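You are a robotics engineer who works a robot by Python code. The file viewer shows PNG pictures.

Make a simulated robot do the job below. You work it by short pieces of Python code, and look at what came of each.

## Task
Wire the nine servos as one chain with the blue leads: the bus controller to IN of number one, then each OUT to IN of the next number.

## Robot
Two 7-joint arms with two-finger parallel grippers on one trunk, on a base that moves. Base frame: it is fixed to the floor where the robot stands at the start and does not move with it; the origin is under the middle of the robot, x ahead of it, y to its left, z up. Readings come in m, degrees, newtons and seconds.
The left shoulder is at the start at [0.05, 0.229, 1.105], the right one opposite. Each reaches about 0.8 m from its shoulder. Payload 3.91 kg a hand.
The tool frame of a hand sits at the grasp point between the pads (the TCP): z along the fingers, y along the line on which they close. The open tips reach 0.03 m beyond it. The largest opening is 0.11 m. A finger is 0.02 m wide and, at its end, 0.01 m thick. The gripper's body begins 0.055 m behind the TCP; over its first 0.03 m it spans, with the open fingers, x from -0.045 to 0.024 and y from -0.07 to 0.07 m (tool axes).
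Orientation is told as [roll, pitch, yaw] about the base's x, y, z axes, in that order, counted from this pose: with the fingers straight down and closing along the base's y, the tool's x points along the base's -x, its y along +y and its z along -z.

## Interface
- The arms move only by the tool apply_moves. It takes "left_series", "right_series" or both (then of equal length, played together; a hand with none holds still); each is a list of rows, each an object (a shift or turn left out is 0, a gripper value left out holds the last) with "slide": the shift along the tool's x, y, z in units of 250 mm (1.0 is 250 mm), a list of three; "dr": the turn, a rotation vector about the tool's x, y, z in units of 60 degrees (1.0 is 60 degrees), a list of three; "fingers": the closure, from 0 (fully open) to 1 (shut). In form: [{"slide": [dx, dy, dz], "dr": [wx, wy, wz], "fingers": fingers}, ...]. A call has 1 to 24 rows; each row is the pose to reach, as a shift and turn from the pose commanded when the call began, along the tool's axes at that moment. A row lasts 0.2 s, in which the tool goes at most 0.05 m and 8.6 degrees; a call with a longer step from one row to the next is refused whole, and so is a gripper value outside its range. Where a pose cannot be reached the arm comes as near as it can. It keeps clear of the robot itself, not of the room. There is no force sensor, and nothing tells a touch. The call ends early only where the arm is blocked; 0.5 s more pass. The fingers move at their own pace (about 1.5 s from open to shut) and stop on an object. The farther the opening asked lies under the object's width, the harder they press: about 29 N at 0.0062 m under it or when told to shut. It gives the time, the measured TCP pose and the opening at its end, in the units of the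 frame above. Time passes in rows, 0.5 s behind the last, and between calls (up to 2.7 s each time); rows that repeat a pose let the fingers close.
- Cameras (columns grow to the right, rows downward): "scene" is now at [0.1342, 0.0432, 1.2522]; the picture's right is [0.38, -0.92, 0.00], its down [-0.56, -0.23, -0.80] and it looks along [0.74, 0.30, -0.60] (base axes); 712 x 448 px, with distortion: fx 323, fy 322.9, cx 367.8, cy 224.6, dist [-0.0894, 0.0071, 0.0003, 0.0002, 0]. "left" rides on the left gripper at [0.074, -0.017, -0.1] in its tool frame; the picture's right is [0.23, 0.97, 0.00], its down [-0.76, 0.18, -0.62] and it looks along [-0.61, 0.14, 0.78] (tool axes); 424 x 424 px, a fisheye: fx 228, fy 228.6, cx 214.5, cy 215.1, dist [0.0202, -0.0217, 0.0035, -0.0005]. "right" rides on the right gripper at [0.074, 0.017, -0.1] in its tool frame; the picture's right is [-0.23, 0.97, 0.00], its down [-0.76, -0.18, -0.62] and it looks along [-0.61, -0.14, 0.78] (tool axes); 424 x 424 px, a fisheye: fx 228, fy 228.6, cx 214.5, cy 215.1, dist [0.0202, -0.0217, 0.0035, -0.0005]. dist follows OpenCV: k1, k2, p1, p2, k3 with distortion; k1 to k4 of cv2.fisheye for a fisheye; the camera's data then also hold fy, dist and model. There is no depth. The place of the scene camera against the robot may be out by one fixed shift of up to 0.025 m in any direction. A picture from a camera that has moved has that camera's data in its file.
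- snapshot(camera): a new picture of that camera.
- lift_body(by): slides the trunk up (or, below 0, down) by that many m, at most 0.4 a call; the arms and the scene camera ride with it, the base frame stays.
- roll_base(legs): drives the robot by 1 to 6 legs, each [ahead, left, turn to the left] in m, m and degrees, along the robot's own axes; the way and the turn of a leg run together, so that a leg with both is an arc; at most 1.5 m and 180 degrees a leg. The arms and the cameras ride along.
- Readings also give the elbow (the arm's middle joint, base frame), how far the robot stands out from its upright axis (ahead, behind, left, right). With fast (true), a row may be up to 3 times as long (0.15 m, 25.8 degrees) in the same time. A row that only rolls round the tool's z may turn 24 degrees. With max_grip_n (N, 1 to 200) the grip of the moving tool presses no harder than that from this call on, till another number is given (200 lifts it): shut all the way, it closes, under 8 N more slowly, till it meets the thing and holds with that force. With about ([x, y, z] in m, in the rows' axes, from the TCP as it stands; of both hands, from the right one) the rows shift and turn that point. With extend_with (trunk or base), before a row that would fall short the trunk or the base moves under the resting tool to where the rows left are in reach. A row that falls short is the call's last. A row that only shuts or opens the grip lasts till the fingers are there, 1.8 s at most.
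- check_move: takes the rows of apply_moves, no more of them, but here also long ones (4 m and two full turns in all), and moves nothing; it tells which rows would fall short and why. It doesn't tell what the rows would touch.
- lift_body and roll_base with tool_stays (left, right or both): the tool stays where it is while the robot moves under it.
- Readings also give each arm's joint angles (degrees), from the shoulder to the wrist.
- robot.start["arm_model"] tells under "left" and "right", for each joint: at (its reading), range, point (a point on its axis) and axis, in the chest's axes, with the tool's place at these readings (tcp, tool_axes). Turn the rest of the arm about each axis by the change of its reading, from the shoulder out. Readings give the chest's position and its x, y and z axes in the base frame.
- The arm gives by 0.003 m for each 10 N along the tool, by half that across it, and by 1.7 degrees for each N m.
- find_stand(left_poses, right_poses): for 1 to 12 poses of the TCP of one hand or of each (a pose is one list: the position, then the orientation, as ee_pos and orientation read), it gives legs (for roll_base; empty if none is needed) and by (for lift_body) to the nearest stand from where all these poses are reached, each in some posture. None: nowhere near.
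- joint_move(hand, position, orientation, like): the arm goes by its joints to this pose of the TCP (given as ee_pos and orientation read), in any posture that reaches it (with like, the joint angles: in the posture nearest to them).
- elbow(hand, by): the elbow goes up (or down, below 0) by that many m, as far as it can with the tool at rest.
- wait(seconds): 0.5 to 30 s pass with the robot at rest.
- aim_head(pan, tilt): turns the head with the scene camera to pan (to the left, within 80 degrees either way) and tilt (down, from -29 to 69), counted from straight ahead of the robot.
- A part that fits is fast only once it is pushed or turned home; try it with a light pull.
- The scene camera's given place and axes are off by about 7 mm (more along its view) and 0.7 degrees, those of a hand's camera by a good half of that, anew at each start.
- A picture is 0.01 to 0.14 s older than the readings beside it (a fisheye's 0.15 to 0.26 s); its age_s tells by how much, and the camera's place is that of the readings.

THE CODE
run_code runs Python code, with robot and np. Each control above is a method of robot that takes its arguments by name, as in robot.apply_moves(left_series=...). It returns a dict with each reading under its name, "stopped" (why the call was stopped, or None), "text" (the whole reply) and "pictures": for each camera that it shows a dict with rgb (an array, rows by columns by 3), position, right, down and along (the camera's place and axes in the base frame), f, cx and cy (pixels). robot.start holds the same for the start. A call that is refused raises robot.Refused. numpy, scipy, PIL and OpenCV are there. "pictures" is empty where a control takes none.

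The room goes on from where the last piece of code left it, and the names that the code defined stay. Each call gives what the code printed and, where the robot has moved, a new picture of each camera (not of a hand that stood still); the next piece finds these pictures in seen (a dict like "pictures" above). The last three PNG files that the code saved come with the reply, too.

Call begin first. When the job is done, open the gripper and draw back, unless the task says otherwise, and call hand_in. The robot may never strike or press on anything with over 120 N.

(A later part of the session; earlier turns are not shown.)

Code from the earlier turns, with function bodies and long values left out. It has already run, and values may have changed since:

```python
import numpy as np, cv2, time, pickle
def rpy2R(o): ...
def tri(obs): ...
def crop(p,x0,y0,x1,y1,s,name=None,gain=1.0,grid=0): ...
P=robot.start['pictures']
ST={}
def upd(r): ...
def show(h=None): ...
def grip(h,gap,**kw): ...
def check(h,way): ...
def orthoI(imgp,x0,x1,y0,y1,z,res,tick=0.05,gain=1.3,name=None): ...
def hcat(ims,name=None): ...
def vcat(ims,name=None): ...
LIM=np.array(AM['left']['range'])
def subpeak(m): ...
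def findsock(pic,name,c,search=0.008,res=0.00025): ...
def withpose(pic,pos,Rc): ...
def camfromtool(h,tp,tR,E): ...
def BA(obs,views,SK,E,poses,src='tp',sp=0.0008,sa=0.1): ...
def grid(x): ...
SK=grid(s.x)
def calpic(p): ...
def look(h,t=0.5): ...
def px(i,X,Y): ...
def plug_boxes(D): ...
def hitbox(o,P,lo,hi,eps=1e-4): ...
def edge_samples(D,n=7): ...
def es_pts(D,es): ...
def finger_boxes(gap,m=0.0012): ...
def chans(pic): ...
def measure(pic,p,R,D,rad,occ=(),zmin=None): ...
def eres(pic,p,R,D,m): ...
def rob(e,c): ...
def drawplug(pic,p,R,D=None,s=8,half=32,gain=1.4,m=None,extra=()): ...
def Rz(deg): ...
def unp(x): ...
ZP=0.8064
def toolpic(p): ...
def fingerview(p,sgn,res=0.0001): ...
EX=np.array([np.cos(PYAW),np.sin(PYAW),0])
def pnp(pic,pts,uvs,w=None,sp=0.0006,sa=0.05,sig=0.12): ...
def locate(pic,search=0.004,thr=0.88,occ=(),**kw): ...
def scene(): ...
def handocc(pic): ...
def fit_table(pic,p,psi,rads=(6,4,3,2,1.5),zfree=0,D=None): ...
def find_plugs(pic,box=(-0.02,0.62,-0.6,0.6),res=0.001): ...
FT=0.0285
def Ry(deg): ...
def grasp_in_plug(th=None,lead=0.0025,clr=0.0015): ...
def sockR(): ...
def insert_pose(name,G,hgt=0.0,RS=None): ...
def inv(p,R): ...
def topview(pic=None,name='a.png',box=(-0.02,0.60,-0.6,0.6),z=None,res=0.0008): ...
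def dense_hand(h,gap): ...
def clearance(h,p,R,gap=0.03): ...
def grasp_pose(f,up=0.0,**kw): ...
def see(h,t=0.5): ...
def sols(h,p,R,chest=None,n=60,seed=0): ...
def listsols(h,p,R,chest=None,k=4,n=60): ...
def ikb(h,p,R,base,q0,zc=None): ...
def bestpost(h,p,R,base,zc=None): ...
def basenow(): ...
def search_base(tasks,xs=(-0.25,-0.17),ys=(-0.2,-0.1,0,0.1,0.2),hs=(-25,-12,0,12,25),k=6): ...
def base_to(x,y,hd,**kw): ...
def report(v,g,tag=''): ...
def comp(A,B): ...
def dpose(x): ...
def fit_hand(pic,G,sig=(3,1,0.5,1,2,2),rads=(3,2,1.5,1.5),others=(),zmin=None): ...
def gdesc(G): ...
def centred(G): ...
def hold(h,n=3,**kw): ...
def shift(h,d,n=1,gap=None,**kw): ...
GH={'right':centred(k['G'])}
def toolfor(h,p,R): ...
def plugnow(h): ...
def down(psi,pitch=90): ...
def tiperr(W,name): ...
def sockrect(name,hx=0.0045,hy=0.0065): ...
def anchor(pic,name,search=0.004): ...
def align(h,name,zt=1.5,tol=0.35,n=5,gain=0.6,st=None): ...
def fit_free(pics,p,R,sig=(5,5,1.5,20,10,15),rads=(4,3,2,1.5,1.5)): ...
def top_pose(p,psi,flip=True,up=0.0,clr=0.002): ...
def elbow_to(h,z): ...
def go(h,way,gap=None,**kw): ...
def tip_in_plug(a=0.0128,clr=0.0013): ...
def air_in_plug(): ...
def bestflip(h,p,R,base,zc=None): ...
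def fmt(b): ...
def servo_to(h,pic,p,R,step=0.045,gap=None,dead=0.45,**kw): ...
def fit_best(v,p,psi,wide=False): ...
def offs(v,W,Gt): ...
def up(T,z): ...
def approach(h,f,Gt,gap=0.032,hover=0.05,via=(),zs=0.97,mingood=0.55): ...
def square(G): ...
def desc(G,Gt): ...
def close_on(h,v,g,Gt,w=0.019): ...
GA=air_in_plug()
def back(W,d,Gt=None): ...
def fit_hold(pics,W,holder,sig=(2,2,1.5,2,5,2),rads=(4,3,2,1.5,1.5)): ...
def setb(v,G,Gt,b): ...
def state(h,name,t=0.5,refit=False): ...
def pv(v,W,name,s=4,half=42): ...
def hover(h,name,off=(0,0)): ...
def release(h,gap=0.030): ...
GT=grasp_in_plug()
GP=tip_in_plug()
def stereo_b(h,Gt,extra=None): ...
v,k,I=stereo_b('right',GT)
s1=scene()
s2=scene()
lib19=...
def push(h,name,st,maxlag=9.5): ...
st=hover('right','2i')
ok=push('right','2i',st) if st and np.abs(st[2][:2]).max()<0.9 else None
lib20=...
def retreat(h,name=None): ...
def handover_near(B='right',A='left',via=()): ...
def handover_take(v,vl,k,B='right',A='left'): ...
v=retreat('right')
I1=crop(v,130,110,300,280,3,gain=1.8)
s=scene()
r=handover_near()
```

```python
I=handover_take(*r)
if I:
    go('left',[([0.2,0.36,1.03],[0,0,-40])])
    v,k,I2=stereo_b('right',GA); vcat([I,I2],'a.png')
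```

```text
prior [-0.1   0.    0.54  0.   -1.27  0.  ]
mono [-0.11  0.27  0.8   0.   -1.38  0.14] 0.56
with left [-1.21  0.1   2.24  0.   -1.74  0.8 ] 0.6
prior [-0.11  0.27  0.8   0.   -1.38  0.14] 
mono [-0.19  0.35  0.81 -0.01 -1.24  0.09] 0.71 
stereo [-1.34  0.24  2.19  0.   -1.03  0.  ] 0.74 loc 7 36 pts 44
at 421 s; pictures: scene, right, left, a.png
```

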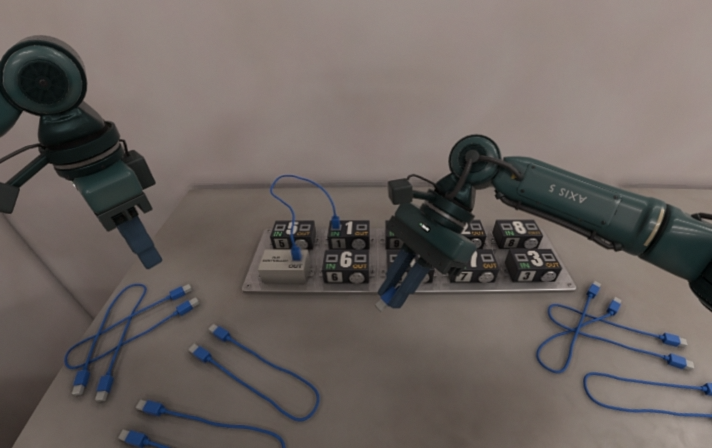

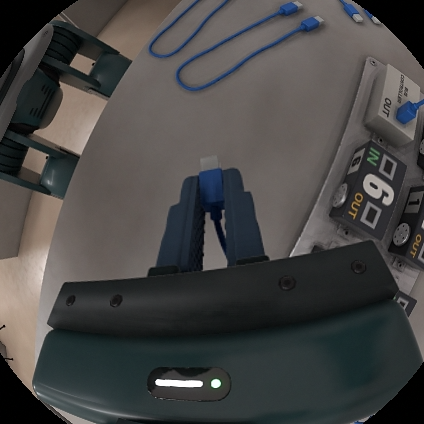

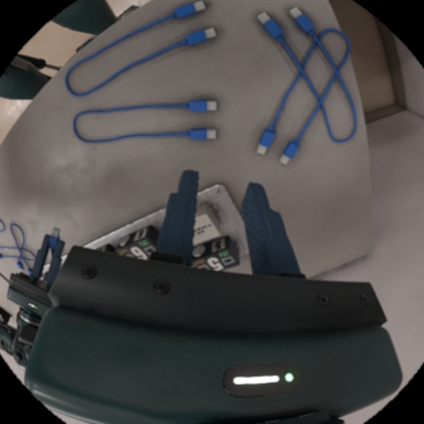

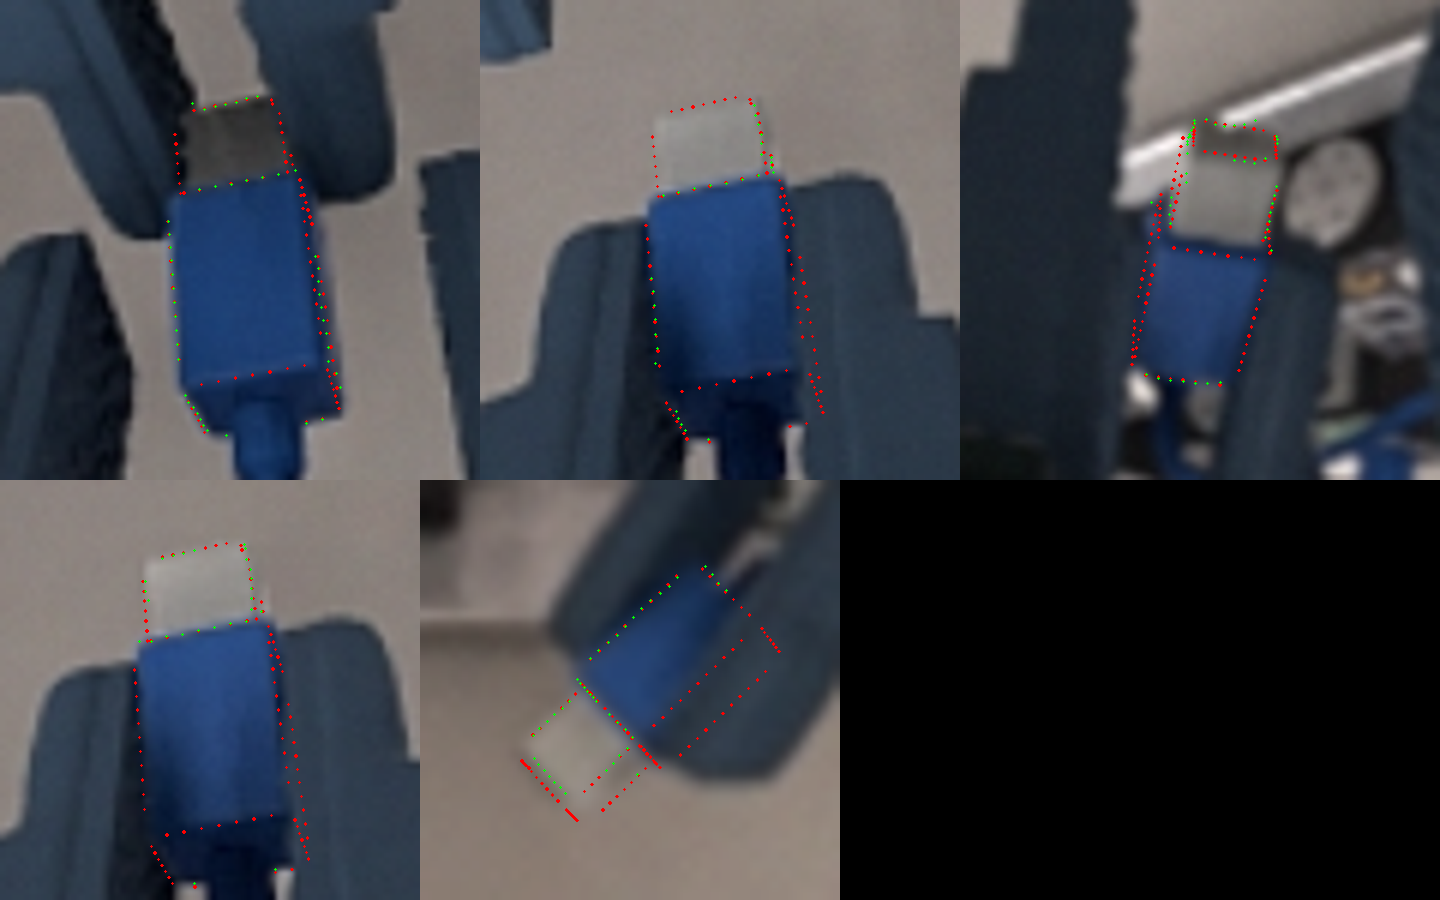

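```python
GA=grasp_in_plug(th=25,lead=0.0037,clr=-0.0052)
GH['right']=comp(k['G'],(np.array([0.00015,0,-0.0002]),np.eye(3)))
go('right',[toolfor('right',[0.23,0.07,0.95],down(155,70)),toolfor('right',[0.32,0.09,0.96],down(179))],step=0.03)
s1=scene()
go('right',[toolfor('right',SK['1o']+[0.005,0,0.09],sockR()),toolfor('right',SK['1o']+[0.0,0,0.045],sockR())],step=0.025); show('right')
st=hover('right','1o'); hcat([pv(*st[:2],'1o',s=6),crop(s1,270,120,520,320,2.5,gain=1.4)],'a.png')
```

```text
right p [0.4181 0.0975 0.9244] rpy [ -0.3 -26.1  -0.8] gap 0.0137 q [  86.8    1.3  -95.1   56.8 -113.    70.5 -118.3] elb [ 0.15 -0.14  1.13]
  loc 18 tip [ 0.52 -0.9  11.48] [-0.25 -0.03  0.2 ] gap 0.0137  slip -0.00 good 0.59
  loc 16 tip [-0.35  0.29  2.28] [-0.26 -0.03  0.19] gap 0.0137  slip 0.16 good 0.65
at 429 s; pictures: scene, right, a.png
```

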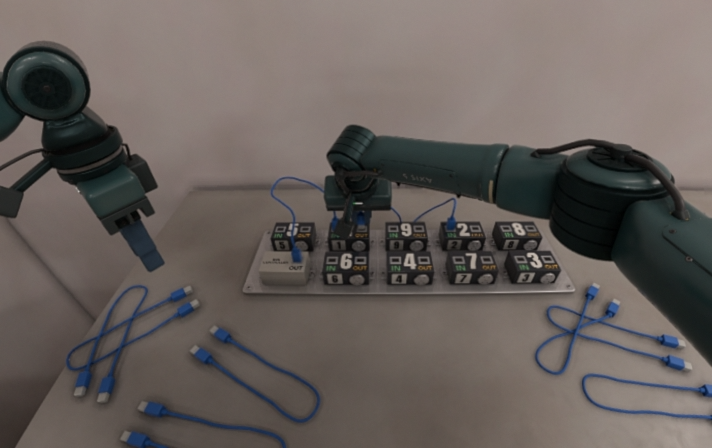

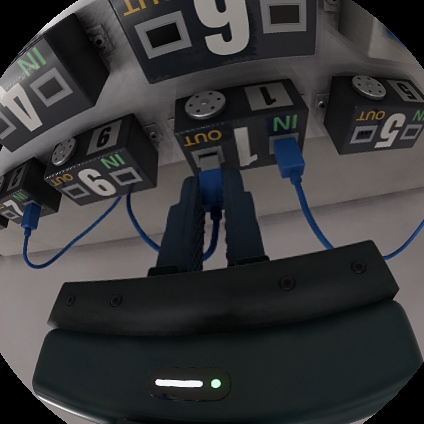

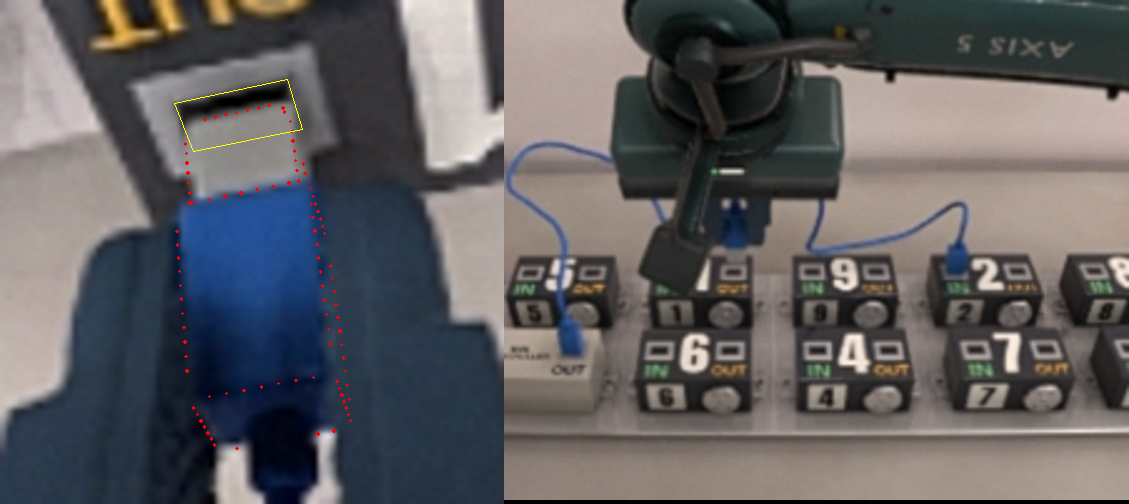

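```python
ok=push('right','1o',st); print(ok)
if ok:
    v=retreat('right'); I1=crop(v,130,110,300,280,3,gain=1.8)
    shift('right',-EX*0.08+[0,-0.03,0.04],4)
    go('right',[([0.20,-0.20,1.05],[0,0,-30])])
    s=scene(); hcat([I1,crop(s,240,140,600,310,3,gain=1.4)],'b.png')
    for f in find_plugs(s,box=(-0.02,0.33,-0.6,0.6)): print(f['p'],round(f['psi'],1),round(f['good'],2))
```

```text
loc 16 tip [-0.07 -0.28 -1.6 ] [-0.32 -0.21  0.15] gap 0.0137  slip 0.02 good 0.50
NOT ENTERING
False
at 431 s; pictures: scene, a.png
```

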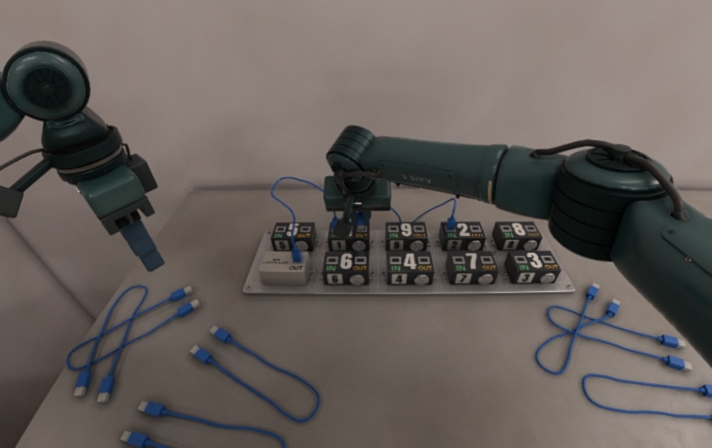

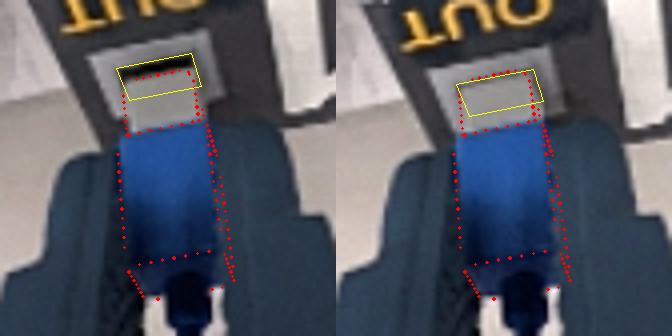

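```python
st=state('right','1o',refit=True)
for i in range(3):
    shift('right',[0,0,-0.003],2); st=state('right','1o',refit=True)
pv(*st[:2],'1o',s=8).save('a.png')
```

```text
loc 15 tip [-0.18  1.17  2.03] [-0.24 -0.06  0.2 ] gap 0.0137  slip 0.14 good 0.71
  loc 15 tip [ 0.08  0.66 -0.57] [-0.3  -0.11  0.17] gap 0.0137  slip 0.04 good 0.67
  loc 14 tip [-0.04  0.13 -1.26] [-0.32 -0.19  0.15] gap 0.0138  slip -0.00 good 0.52
  loc 14 tip [-0.08 -0.37 -5.63] [-0.44 -0.14  0.1 ] gap 0.0138  slip 0.01 good 0.62
at 435 s; pictures: scene, right, a.png
```

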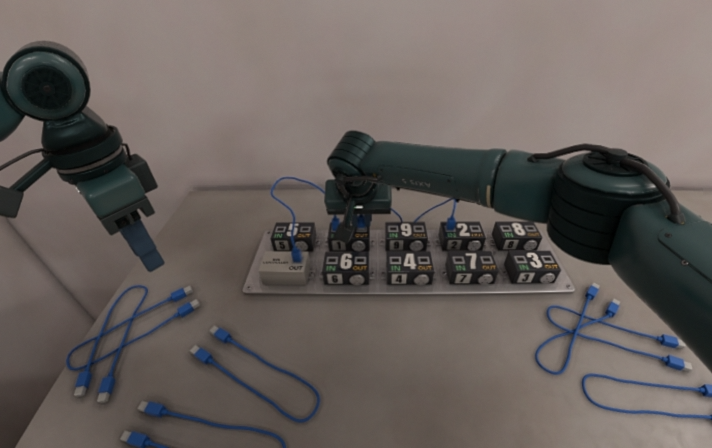

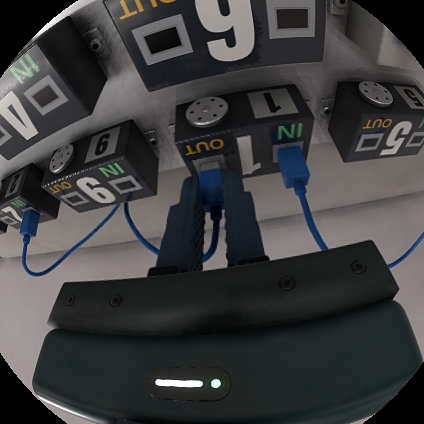

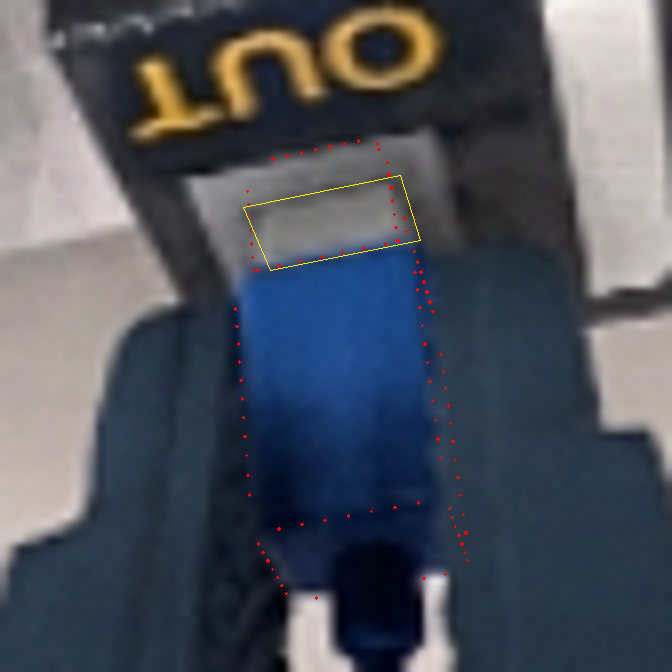

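```python
lib21=r'''
def push(h,name,st,maxlag=9.5,zc=None):
    v,W,e=st; ims=[pv(v,W,name)]; ok=False
    if zc is None:
        zc=e[2]; d=zc+4.5; shift(h,[0,0,-d*1e-3],3); zc-=d
        v,W,e=state(h,name,refit=True)
        if -2.0<e[2]-v['slip']<-0.6:
            shift(h,[0,0,-0.002],2); zc-=2; v,W,e=state(h,name,refit=True)
        ims.append(pv(v,W,name))
        if e[2]-v['slip']>-2.0:
            print('NOT ENTERING'); shift(h,[0,0,(2.5-zc)*1e-3],2); hcat(ims,'a.png'); return False
    prev=0
    while True:
        lag=e[2]-zc; dep=e[2]-v['slip']
        if dep<-12.2 and abs(dep-prev)<0.25 and lag>4: ok=True; break
        if lag>maxlag or v['slip']<-2 or zc<-26: break
        prev=dep; d=5.0 if lag<3 and dep>-12 else (2.0 if dep<-12 else 2.7)
        shift(h,[0,0,-d*1e-3],3); zc-=d; v,W,e=state(h,name,refit=True)
    ims.append(pv(v,W,name)); lag=e[2]-zc; print('lag',round(lag,1),'depth',round(dep,2),'home',ok)
    if ok:
        shift(h,[0,0,(lag+2.5)*1e-3],4); v,W,e=state(h,name,refit=True); ims.append(pv(v,W,name))
        ok=abs(e[2]-v['slip']-dep)<0.4; print('holds under a light pull',ok); shift(h,[0,0,-0.0025],2)
        LOG[name]=dict(depth=round(float(dep),2),pull=bool(ok))
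    else: shift(h,[0,0,lag*1e-3],3)
    hcat(ims,'a.png'); return ok
def tidy(G,Gt,db=0.0):
    d=desc(G,Gt); return comp(inv(*Gt),(np.array([d[0]-0.75*db,-0.08,d[2]+db])*1e-3,Ry(d[4])))
'''
open('lib21.py','w').write(lib21); exec(lib21); LOG={}
ok=push('right','1o',st,zc=-7.0); print(ok)
if ok:
    v=retreat('right'); I1=crop(v,130,110,300,280,3,gain=1.8)
    shift('right',-EX*0.08+[0,-0.03,0.04],4)
    go('right',[([0.20,-0.20,1.05],[0,0,-30])])
    s=scene(); hcat([I1,crop(s,240,140,600,310,3,gain=1.4)],'b.png')
    for f in find_plugs(s,box=(-0.02,0.33,-0.6,0.6)): print(f['p'],round(f['psi'],1),round(f['good'],2))
```

```text
loc 15 tip [-0.05 -0.3  -7.1 ] [-0.41 -0.3   0.09] gap 0.0138  slip 0.02 good 0.87
  loc 14 tip [-0.04 -0.29 -8.22] [-0.41 -0.39  0.07] gap 0.0138  slip -0.02 good 0.85
  loc 13 tip [ -0.04  -0.36 -12.19] [-0.25 -0.41  0.14] gap 0.0138  slip 0.21 good 1.00
  loc 12 tip [ -0.03  -0.33 -12.76] [-0.38 -0.49  0.04] gap 0.0138  slip 0.27 good 1.00
  loc 12 tip [ -0.01  -0.31 -12.78] [-0.36 -0.62  0.03] gap 0.0138  slip 0.26 good 1.00
lag 8.6 depth -13.04 home True
  loc 12 tip [ -0.09  -0.34 -12.71] [-0.39  0.09  0.13] gap 0.0138  slip 0.31 good 1.00
holds under a light pull True
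True
[0.2981 0.4311 0.8064] 307.7 0.95
[ 0.2885 -0.338   0.8064] 314.4 0.9
[0.2662 0.4039 0.8064] 313.4 0.99
[ 0.2496 -0.3573  0.8064] 313.1 0.92
[0.2131 0.336  0.8064] 60.9 0.86
[0.1758 0.3558 0.8064] 62.0 0.93
[ 0.1678 -0.4269  0.8064] 247.1 0.76
[ 0.1291 -0.4104  0.8064] 241.8 0.77
[0.1093 0.5258 0.8064] 196.5 0.7
[0.1039 0.4809 0.8064] 194.0 0.67
[0.0873 0.4001 0.8064] 81.5 0.81
[ 0.088  -0.4245  0.8064] 49.3 0.29
[0.0456 0.4063 0.8064] 82.0 0.93
at 451 s; pictures: scene, right, a.png, b.png
```

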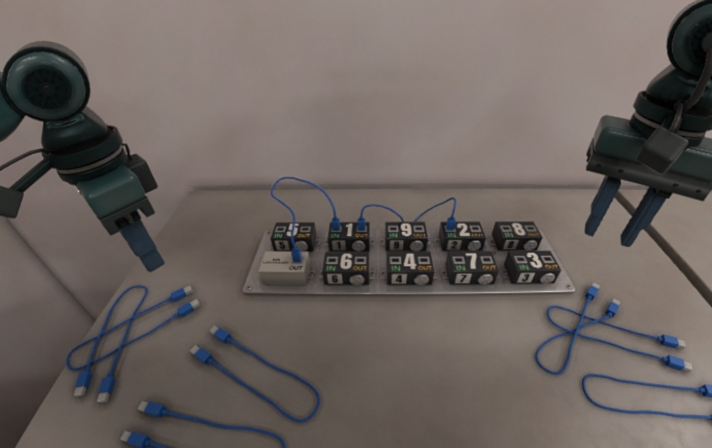

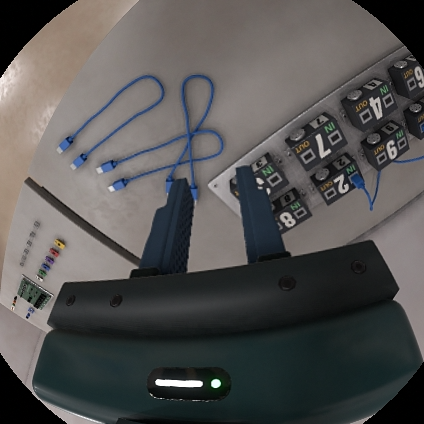

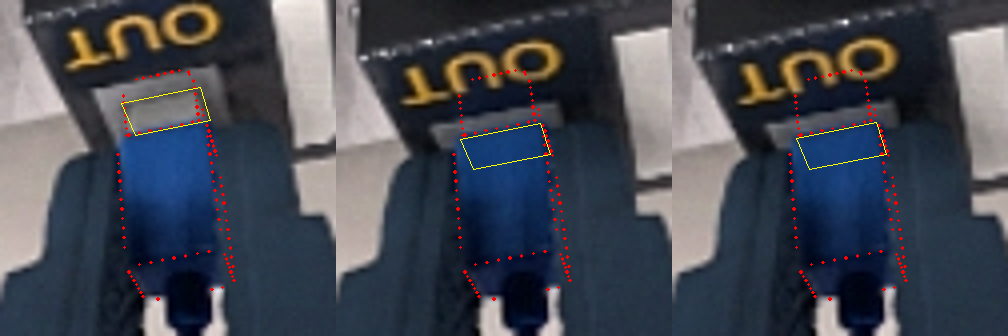

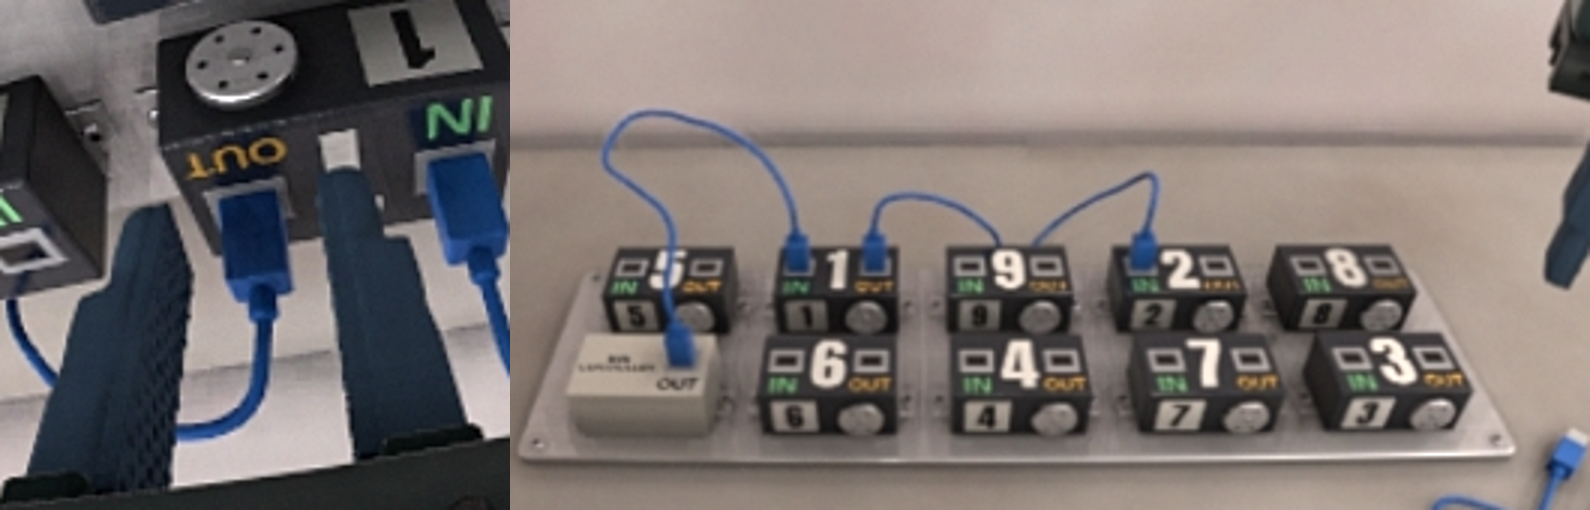

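```python
cands={'G1':([0.2885,-0.338,ZP],314.4),'G2':([0.2496,-0.3573,ZP],313.1),'H1':([0.168,-0.427,ZP],247),'H2':([0.129,-0.410,ZP],242),'I1':([0.0815,-0.4425,ZP],257),'I2':([0.0405,-0.433,ZP],257)}
def bestflip(h,p,R,base,zc=None):
    best=(-99,None,None)
    for q0 in ([70,35,-80,100,70,-80,60],[85,30,-95,95,80,-90,0],[60,60,-60,110,100,-70,-60],[85,10,-95,95,80,-80,-140],[85,10,-95,95,80,-80,140]):
        q,e,el=ikb(h,p,R,base,q0,zc)
        if e>1e-4 or q[5]>0: continue
        m=min(np.minimum(q-LIM[:,0],LIM[:,1]-q).min(),-q[5]*1.2-5,(el[2]-0.92)*400,(q[3]-25))
        if m>best[0]: best=(m,q,el)
    return best
for base in ((-0.20,-0.20,0),(-0.22,-0.22,-15),(-0.27,-0.25,-15)):
    print(base)
    for n,(p,psi) in cands.items(): print(' ',n,fmt(bestflip('left',*comp((np.array(p),Rz(psi)),GP),base)))
print(tri([(P['left'],(100,45)),(P['right'],(160,35))]),tri([(P['left'],(185,55)),(P['right'],(255,15))]))
print(ST['chest'])
```

```text
(-0.2, -0.2, 0)
  G1 (-99, None)
  G2 (1, [73, -22, -91, 43, 75, -82, -161])
  H1 (-99, None)
  H2 (-99, None)
  I1 (-99, None)
  I2 (-99, None)
(-0.22, -0.22, -15)
  G1 (18, [80, 6, -99, 62, 86, -76, -154])
  G2 (24, [81, 5, -100, 68, 85, -76, -148])
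  H1 (16, [62, -7, -77, 70, 58, -94, 155])
  H2 (15, [60, -4, -79, 81, 58, -97, 157])
  I1 (0, [51, -13, -73, 78, 46, -104, 172])
  I2 (4, [78, -13, -103, 85, 79, -79, -168])
(-0.27, -0.25, -15)
  G1 (7, [80, 7, -98, 52, 88, -77, -165])
  G2 (15, [80, 7, -99, 61, 87, -76, -157])
  H1 (21, [64, -2, -76, 68, 60, -93, 148])
  H2 (20, [62, 2, -78, 80, 60, -95, 151])
  I1 (2, [58, -5, -77, 79, 56, -98, 170])
  I2 (0, [48, -7, -71, 88, 45, -107, 172])
(array([ 0.1618, -0.1196,  0.5379]), [array([0.7, 1.6]), array([-1.6, -1.5])]) (array([0.1644, 0.1462, 0.4906]), [array([-0.3, -0.8]), array([0.7, 0.8])])
[-0.2107  0.082   1.1469]
at 451 s; pictures: none, as the robot has not moved
```

```python
base_to(-0.21,-0.10,0)
GB=(np.array([-0.0115,0,-0.006+0.002+FT]),rpy2R([0,0,180]))
f=dict(p=np.array(cands['G2'][0]),psi=cands['G2'][1])
pv_=[0.22,-0.36,1.0]
r=approach('right',f,GB,zs=0.95,via=[(pv_,rpy2R([0,0,-100])),(pv_,rpy2R([0,0,-170]))]); show('right')
if r:
    v,g=r; I1=drawplug(v,g['p'],g['R'],half=40)
    v,k=close_on('right',v,g,GB); hcat([I1,drawplug(v,*k['W'],half=40,m=k['m'])],'a.png')
```

```text
base [-0.2114 -0.1033  0.0058] 1.1454
hover 12 [ 0.2494 -0.3562  0.8064] 312.9 0.73
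 at 0.014 3 [ 0.2492 -0.3563  0.8064] 313.4 0.78 [-0.2  0.8 14.6  0.2  0.1 -0.2]
 at 0.0 0 [ 0.249  -0.3566  0.8064] 313.1 0.76 [-1.6  0.6 -0.5  0.2  0.1  0.2]
 again 0.73 [ 1.   0.5 -0.2  0.2  0.1 -0. ]
right p [ 0.2419 -0.3481  0.831 ] rpy [ -0.3  -0.1 133.2] gap 0.0317 q [  73.3   51.6  -90.9  100.4 -102.8   78.1   97. ] elb [ 0.04 -0.56  1.08]
closed gap 0.0142 in hand [-1.03 -0.14  0.2   0.28  0.98  0.19] 0.73
at 467 s; pictures: scene, right, left, a.png
```

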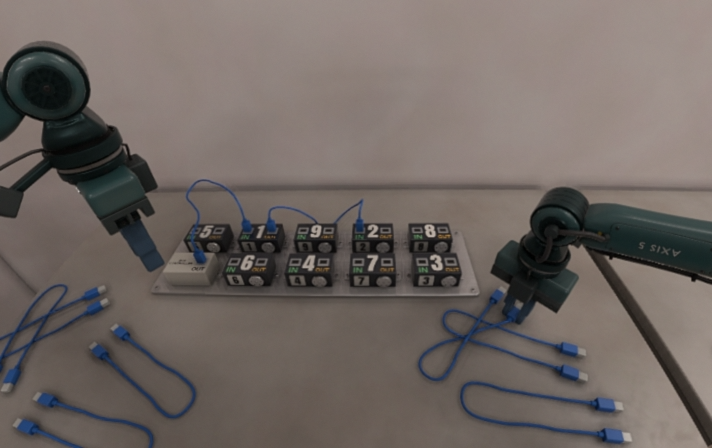

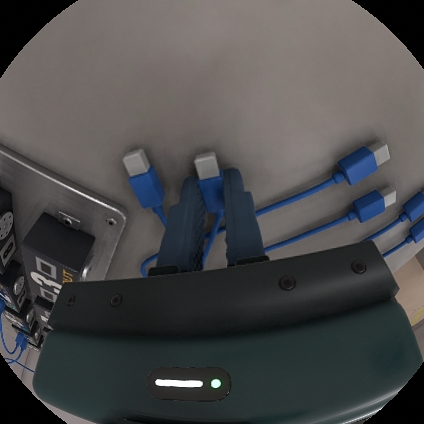

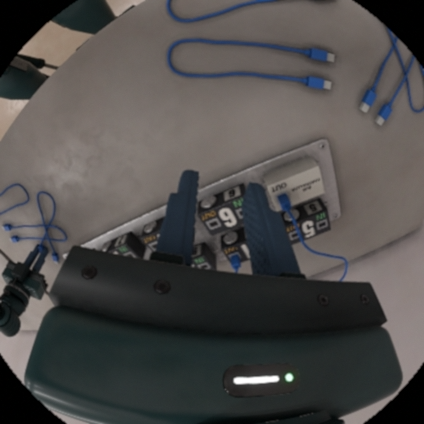

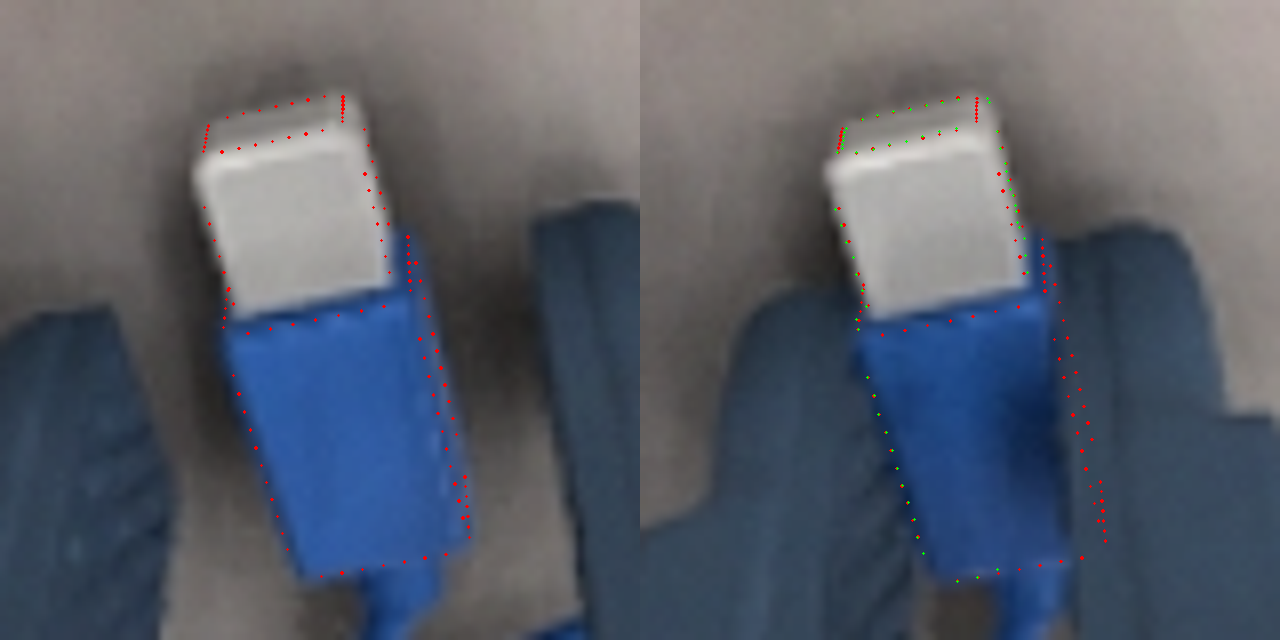

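```python
ims=[]
for p,psi,pit in (([0.235,-0.34,0.87],-47,0),([0.215,-0.31,0.95],-20,0),([0.21,-0.28,1.03],20,-10),([0.21,-0.26,1.10],60,-25)):
    ok=go('right',[toolfor('right',p,down(psi,pit))],step=0.015,astep=5); show('right')
    s=scene(); ims.append(crop(s,380,170,660,448,1.6,gain=1.4))
    if not ok: break
hcat(ims,'a.png')
```

```text
right p [ 0.2271 -0.3321  0.8933] rpy [  0.5   1.1 132.8] gap 0.0142 q [ 79.   52.3 -87.6 107.9 -99.3  86.8 103.1] elb [ 0.04 -0.56  1.11]
right p [ 0.2057 -0.3071  0.9762] rpy [  0.    0.8 159.9] gap 0.0142 q [ 86.7  51.5 -82.3 114.5 -90.6  95.5  82.8] elb [ 0.05 -0.56  1.13]
right p [ 0.1968 -0.2836  1.0512] rpy [   0.7   11.  -160.1] gap 0.0142 q [ 94.3  51.7 -77.4 121.  -88.3  95.8  49.6] elb [ 0.05 -0.56  1.17]
right p [ 0.1992 -0.2772  1.1164] rpy [   0.1   25.9 -120.7] gap 0.0142 q [ 92.7  58.6 -65.1 118.7 -76.7  87.    3.8] elb [ 0.02 -0.59  1.17]
at 475 s; pictures: scene, right, a.png
```

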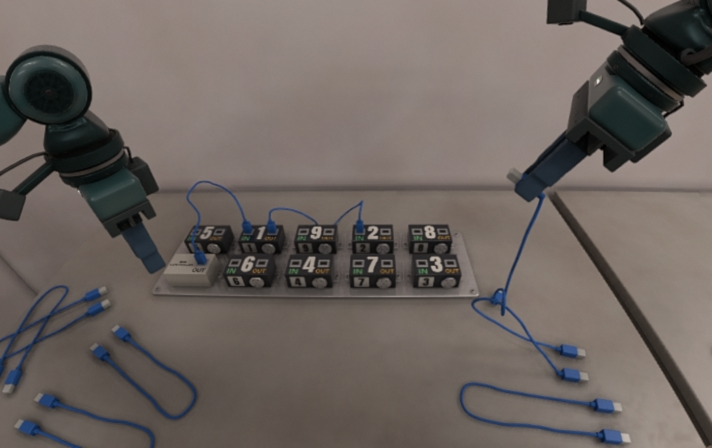

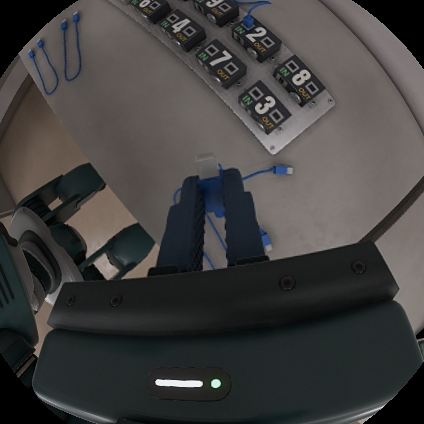

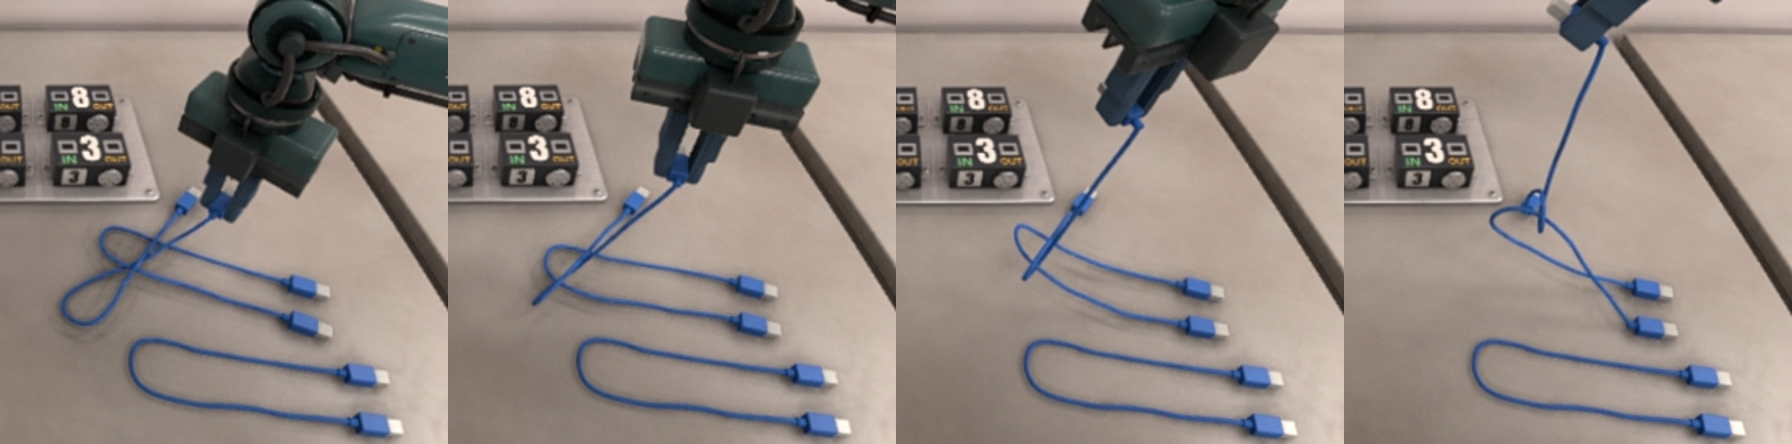

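```python
ok=go('left',[([0.18,0.05,1.0],[0,-10,-70]),([0.17,-0.13,0.93],[0,-35,-85])],gap=0.08); show('left')
vl=see('left'); s=scene()
hcat([crop(vl,130,90,310,280,4.2,gain=1.5),crop(s,460,260,600,390,6,gain=1.5)],'a.png')
```

```text
left p [ 0.1697 -0.1313  0.9337] rpy [ -0.4 -35.2 -84.9] gap 0.0805 q [ 77.9  32.  -88.5 115.5  80.2 -54.8  -2.2] elb [0.11 0.28 1.09]
at 479 s; pictures: scene, left, a.png
```

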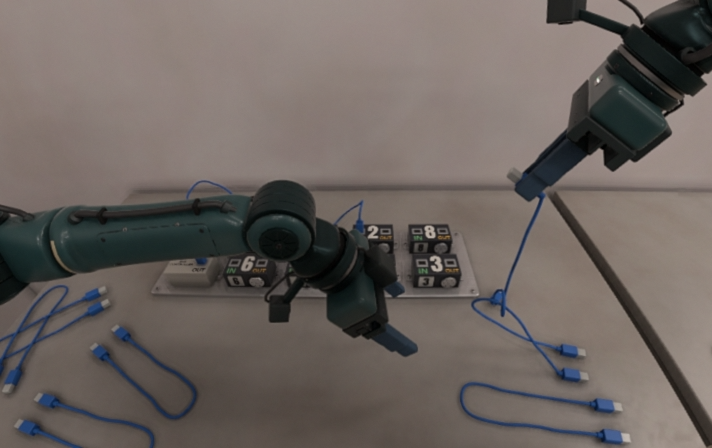

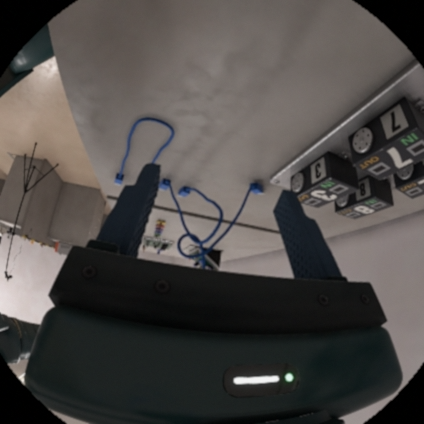

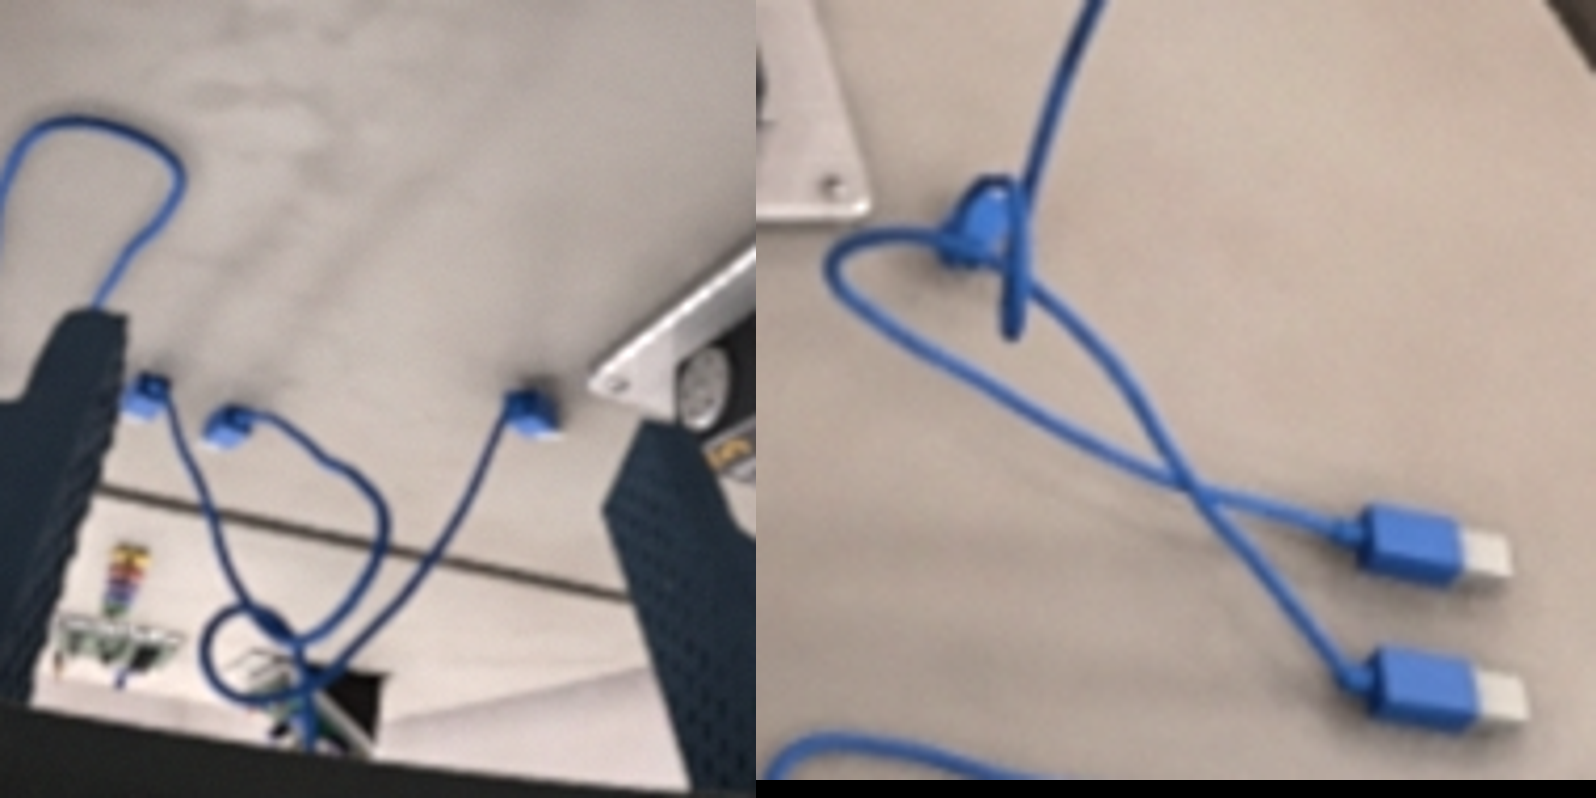

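```python
go('left',[([0.18,0.05,1.0],[0,-10,-70]),([0.18,0.22,1.03],[0,0,-50])],gap=0.032)
ok=go('right',[toolfor('right',p,down(psi,pit)) for p,psi,pit in (([0.21,-0.28,1.03],20,-10),([0.215,-0.31,0.95],-20,0),([0.225,-0.35,0.87],-50,0),([0.228,-0.372,0.822],-60,0))],step=0.015,astep=5)
def put_down(h,p,psi,gap=0.032,rise=0.07):
    v=see(h); servo_to(h,v,*toolfor(h,[p[0],p[1],ZP+0.0004],Rz(psi)),step=0.005); grip(h,gap); shift(h,[0,0,rise],4)
if ok: put_down('right',[0.228,-0.372],-60)
v=see('right'); s=scene()
hcat([orthoI(v,0.08,0.33,-0.47,-0.18,0.804,0.0004,gain=1.4),crop(s,400,260,640,448,3.3,gain=1.4)],'a.png')
```

```text
at 494 s; pictures: scene, right, left, a.png
```

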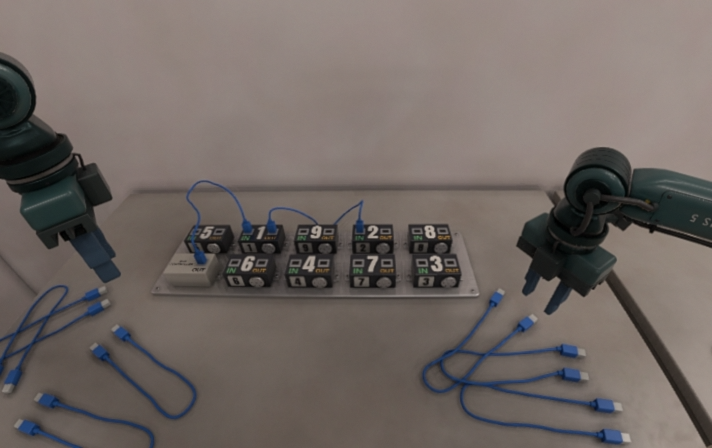

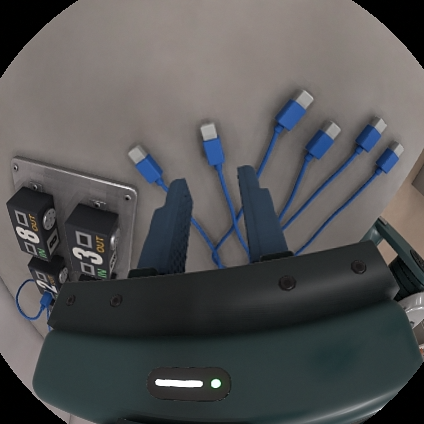

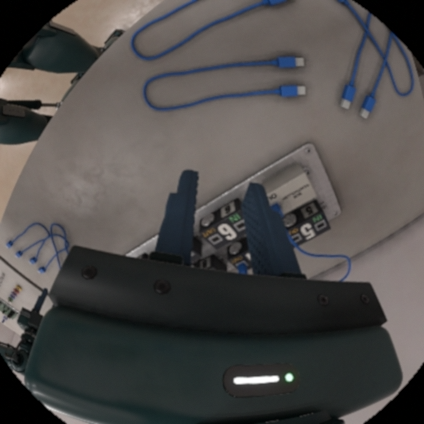

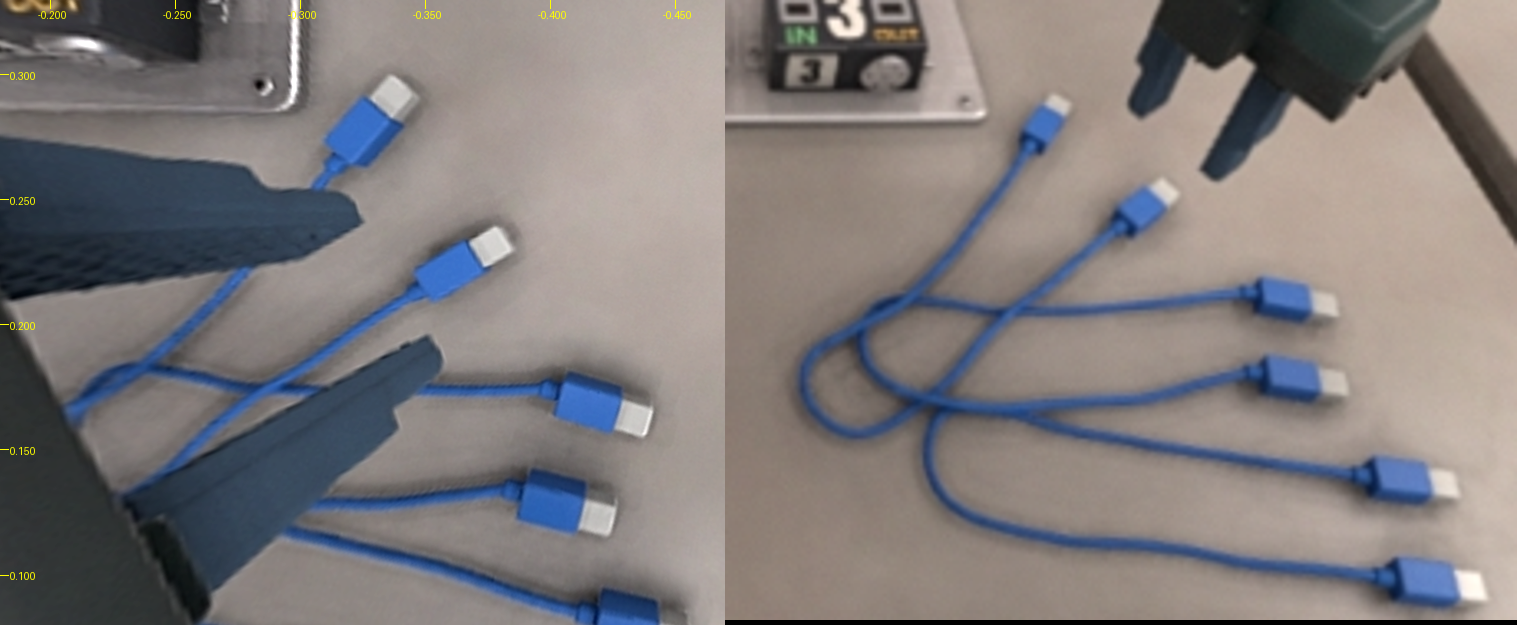

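```python
f=[f for f in find_plugs(s,box=(0.2,0.33,-0.42,-0.28)) if f['p'][0]>0.26][0]; print(f['p'],f['psi'])
r=approach('right',f,GB,zs=0.92)
if r:
    v,g=r; v,k=close_on('right',v,g,GB)
    ims=[]
    for p,psi,pit in (([0.27,-0.32,0.87],-45,0),([0.23,-0.28,0.95],-20,-5),([0.20,-0.25,1.03],20,-15),([0.19,-0.25,1.10],60,-25)):
        ok=go('right',[toolfor('right',p,down(psi,pit))],step=0.015,astep=5)
        s=scene(); ims.append(crop(s,380,170,660,448,1.6,gain=1.4))
        if not ok: break
    hcat(ims,'a.png')
```

```text
[ 0.285  -0.3352  0.8064] 317.64028908883245
hover 16 [ 0.2848 -0.335   0.8064] 317.5 0.76
 at 0.014 6 [ 0.2847 -0.3352  0.8064] 317.8 0.78 [-0.3  0.  14.9  0.   0.  -0.3]
 at 0.0 0 [ 0.2846 -0.3352  0.8064] 317.9 0.71 [-0.4  0.6 -0.5  0.   0.  -0.4]
closed gap 0.014 in hand [ 0.33 -0.31  0.53  0.19  0.74 -0.24] 0.7
at 508 s; pictures: scene, right, a.png
```

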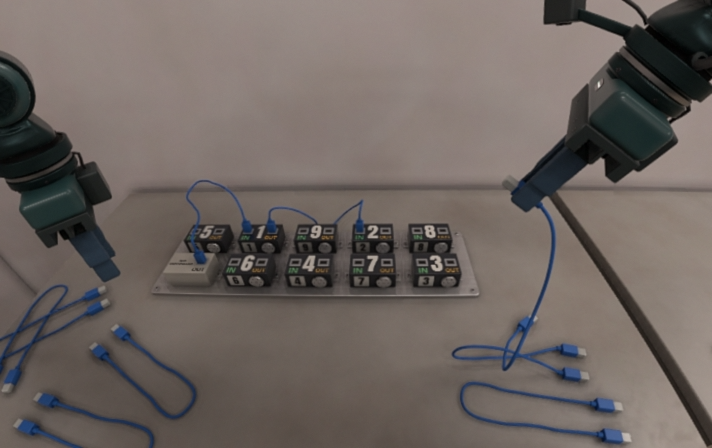

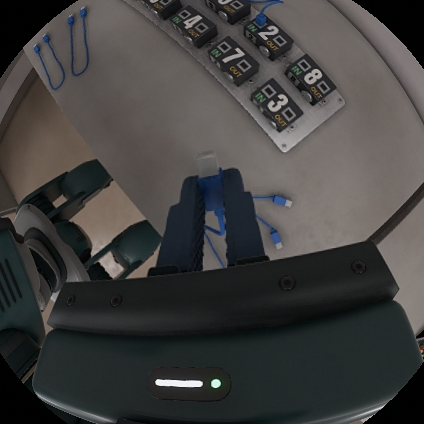

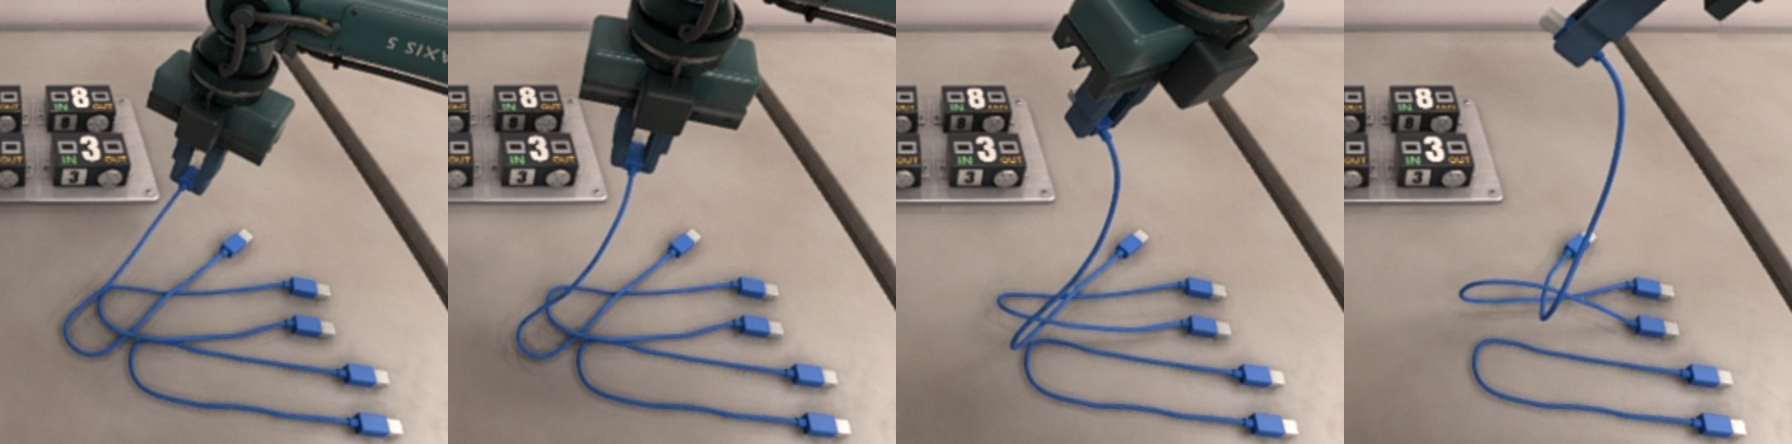

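```python
ims=[]
for p,psi,pit in (([0.19,-0.26,1.15],70,-30),([0.19,-0.27,1.19],80,-35),([0.19,-0.275,1.23],85,-40)):
    ok=go('right',[toolfor('right',p,down(psi,pit))],step=0.012,astep=5); upd(robot.wait(seconds=1.5))
    s=scene(); ims.append(crop(s,420,220,640,448,2.5,gain=1.4))
    if not ok: break
hcat(ims,'a.png'); show('right')
```

```text
right p [ 0.1871 -0.2988  1.2403] rpy [  0.1  40.7 -95. ] gap 0.014 q [ 99.4  56.9 -54.9 100.  -52.7  95.  -25.4] elb [ 0.02 -0.58  1.19]
at 517 s; pictures: scene, right, a.png
```

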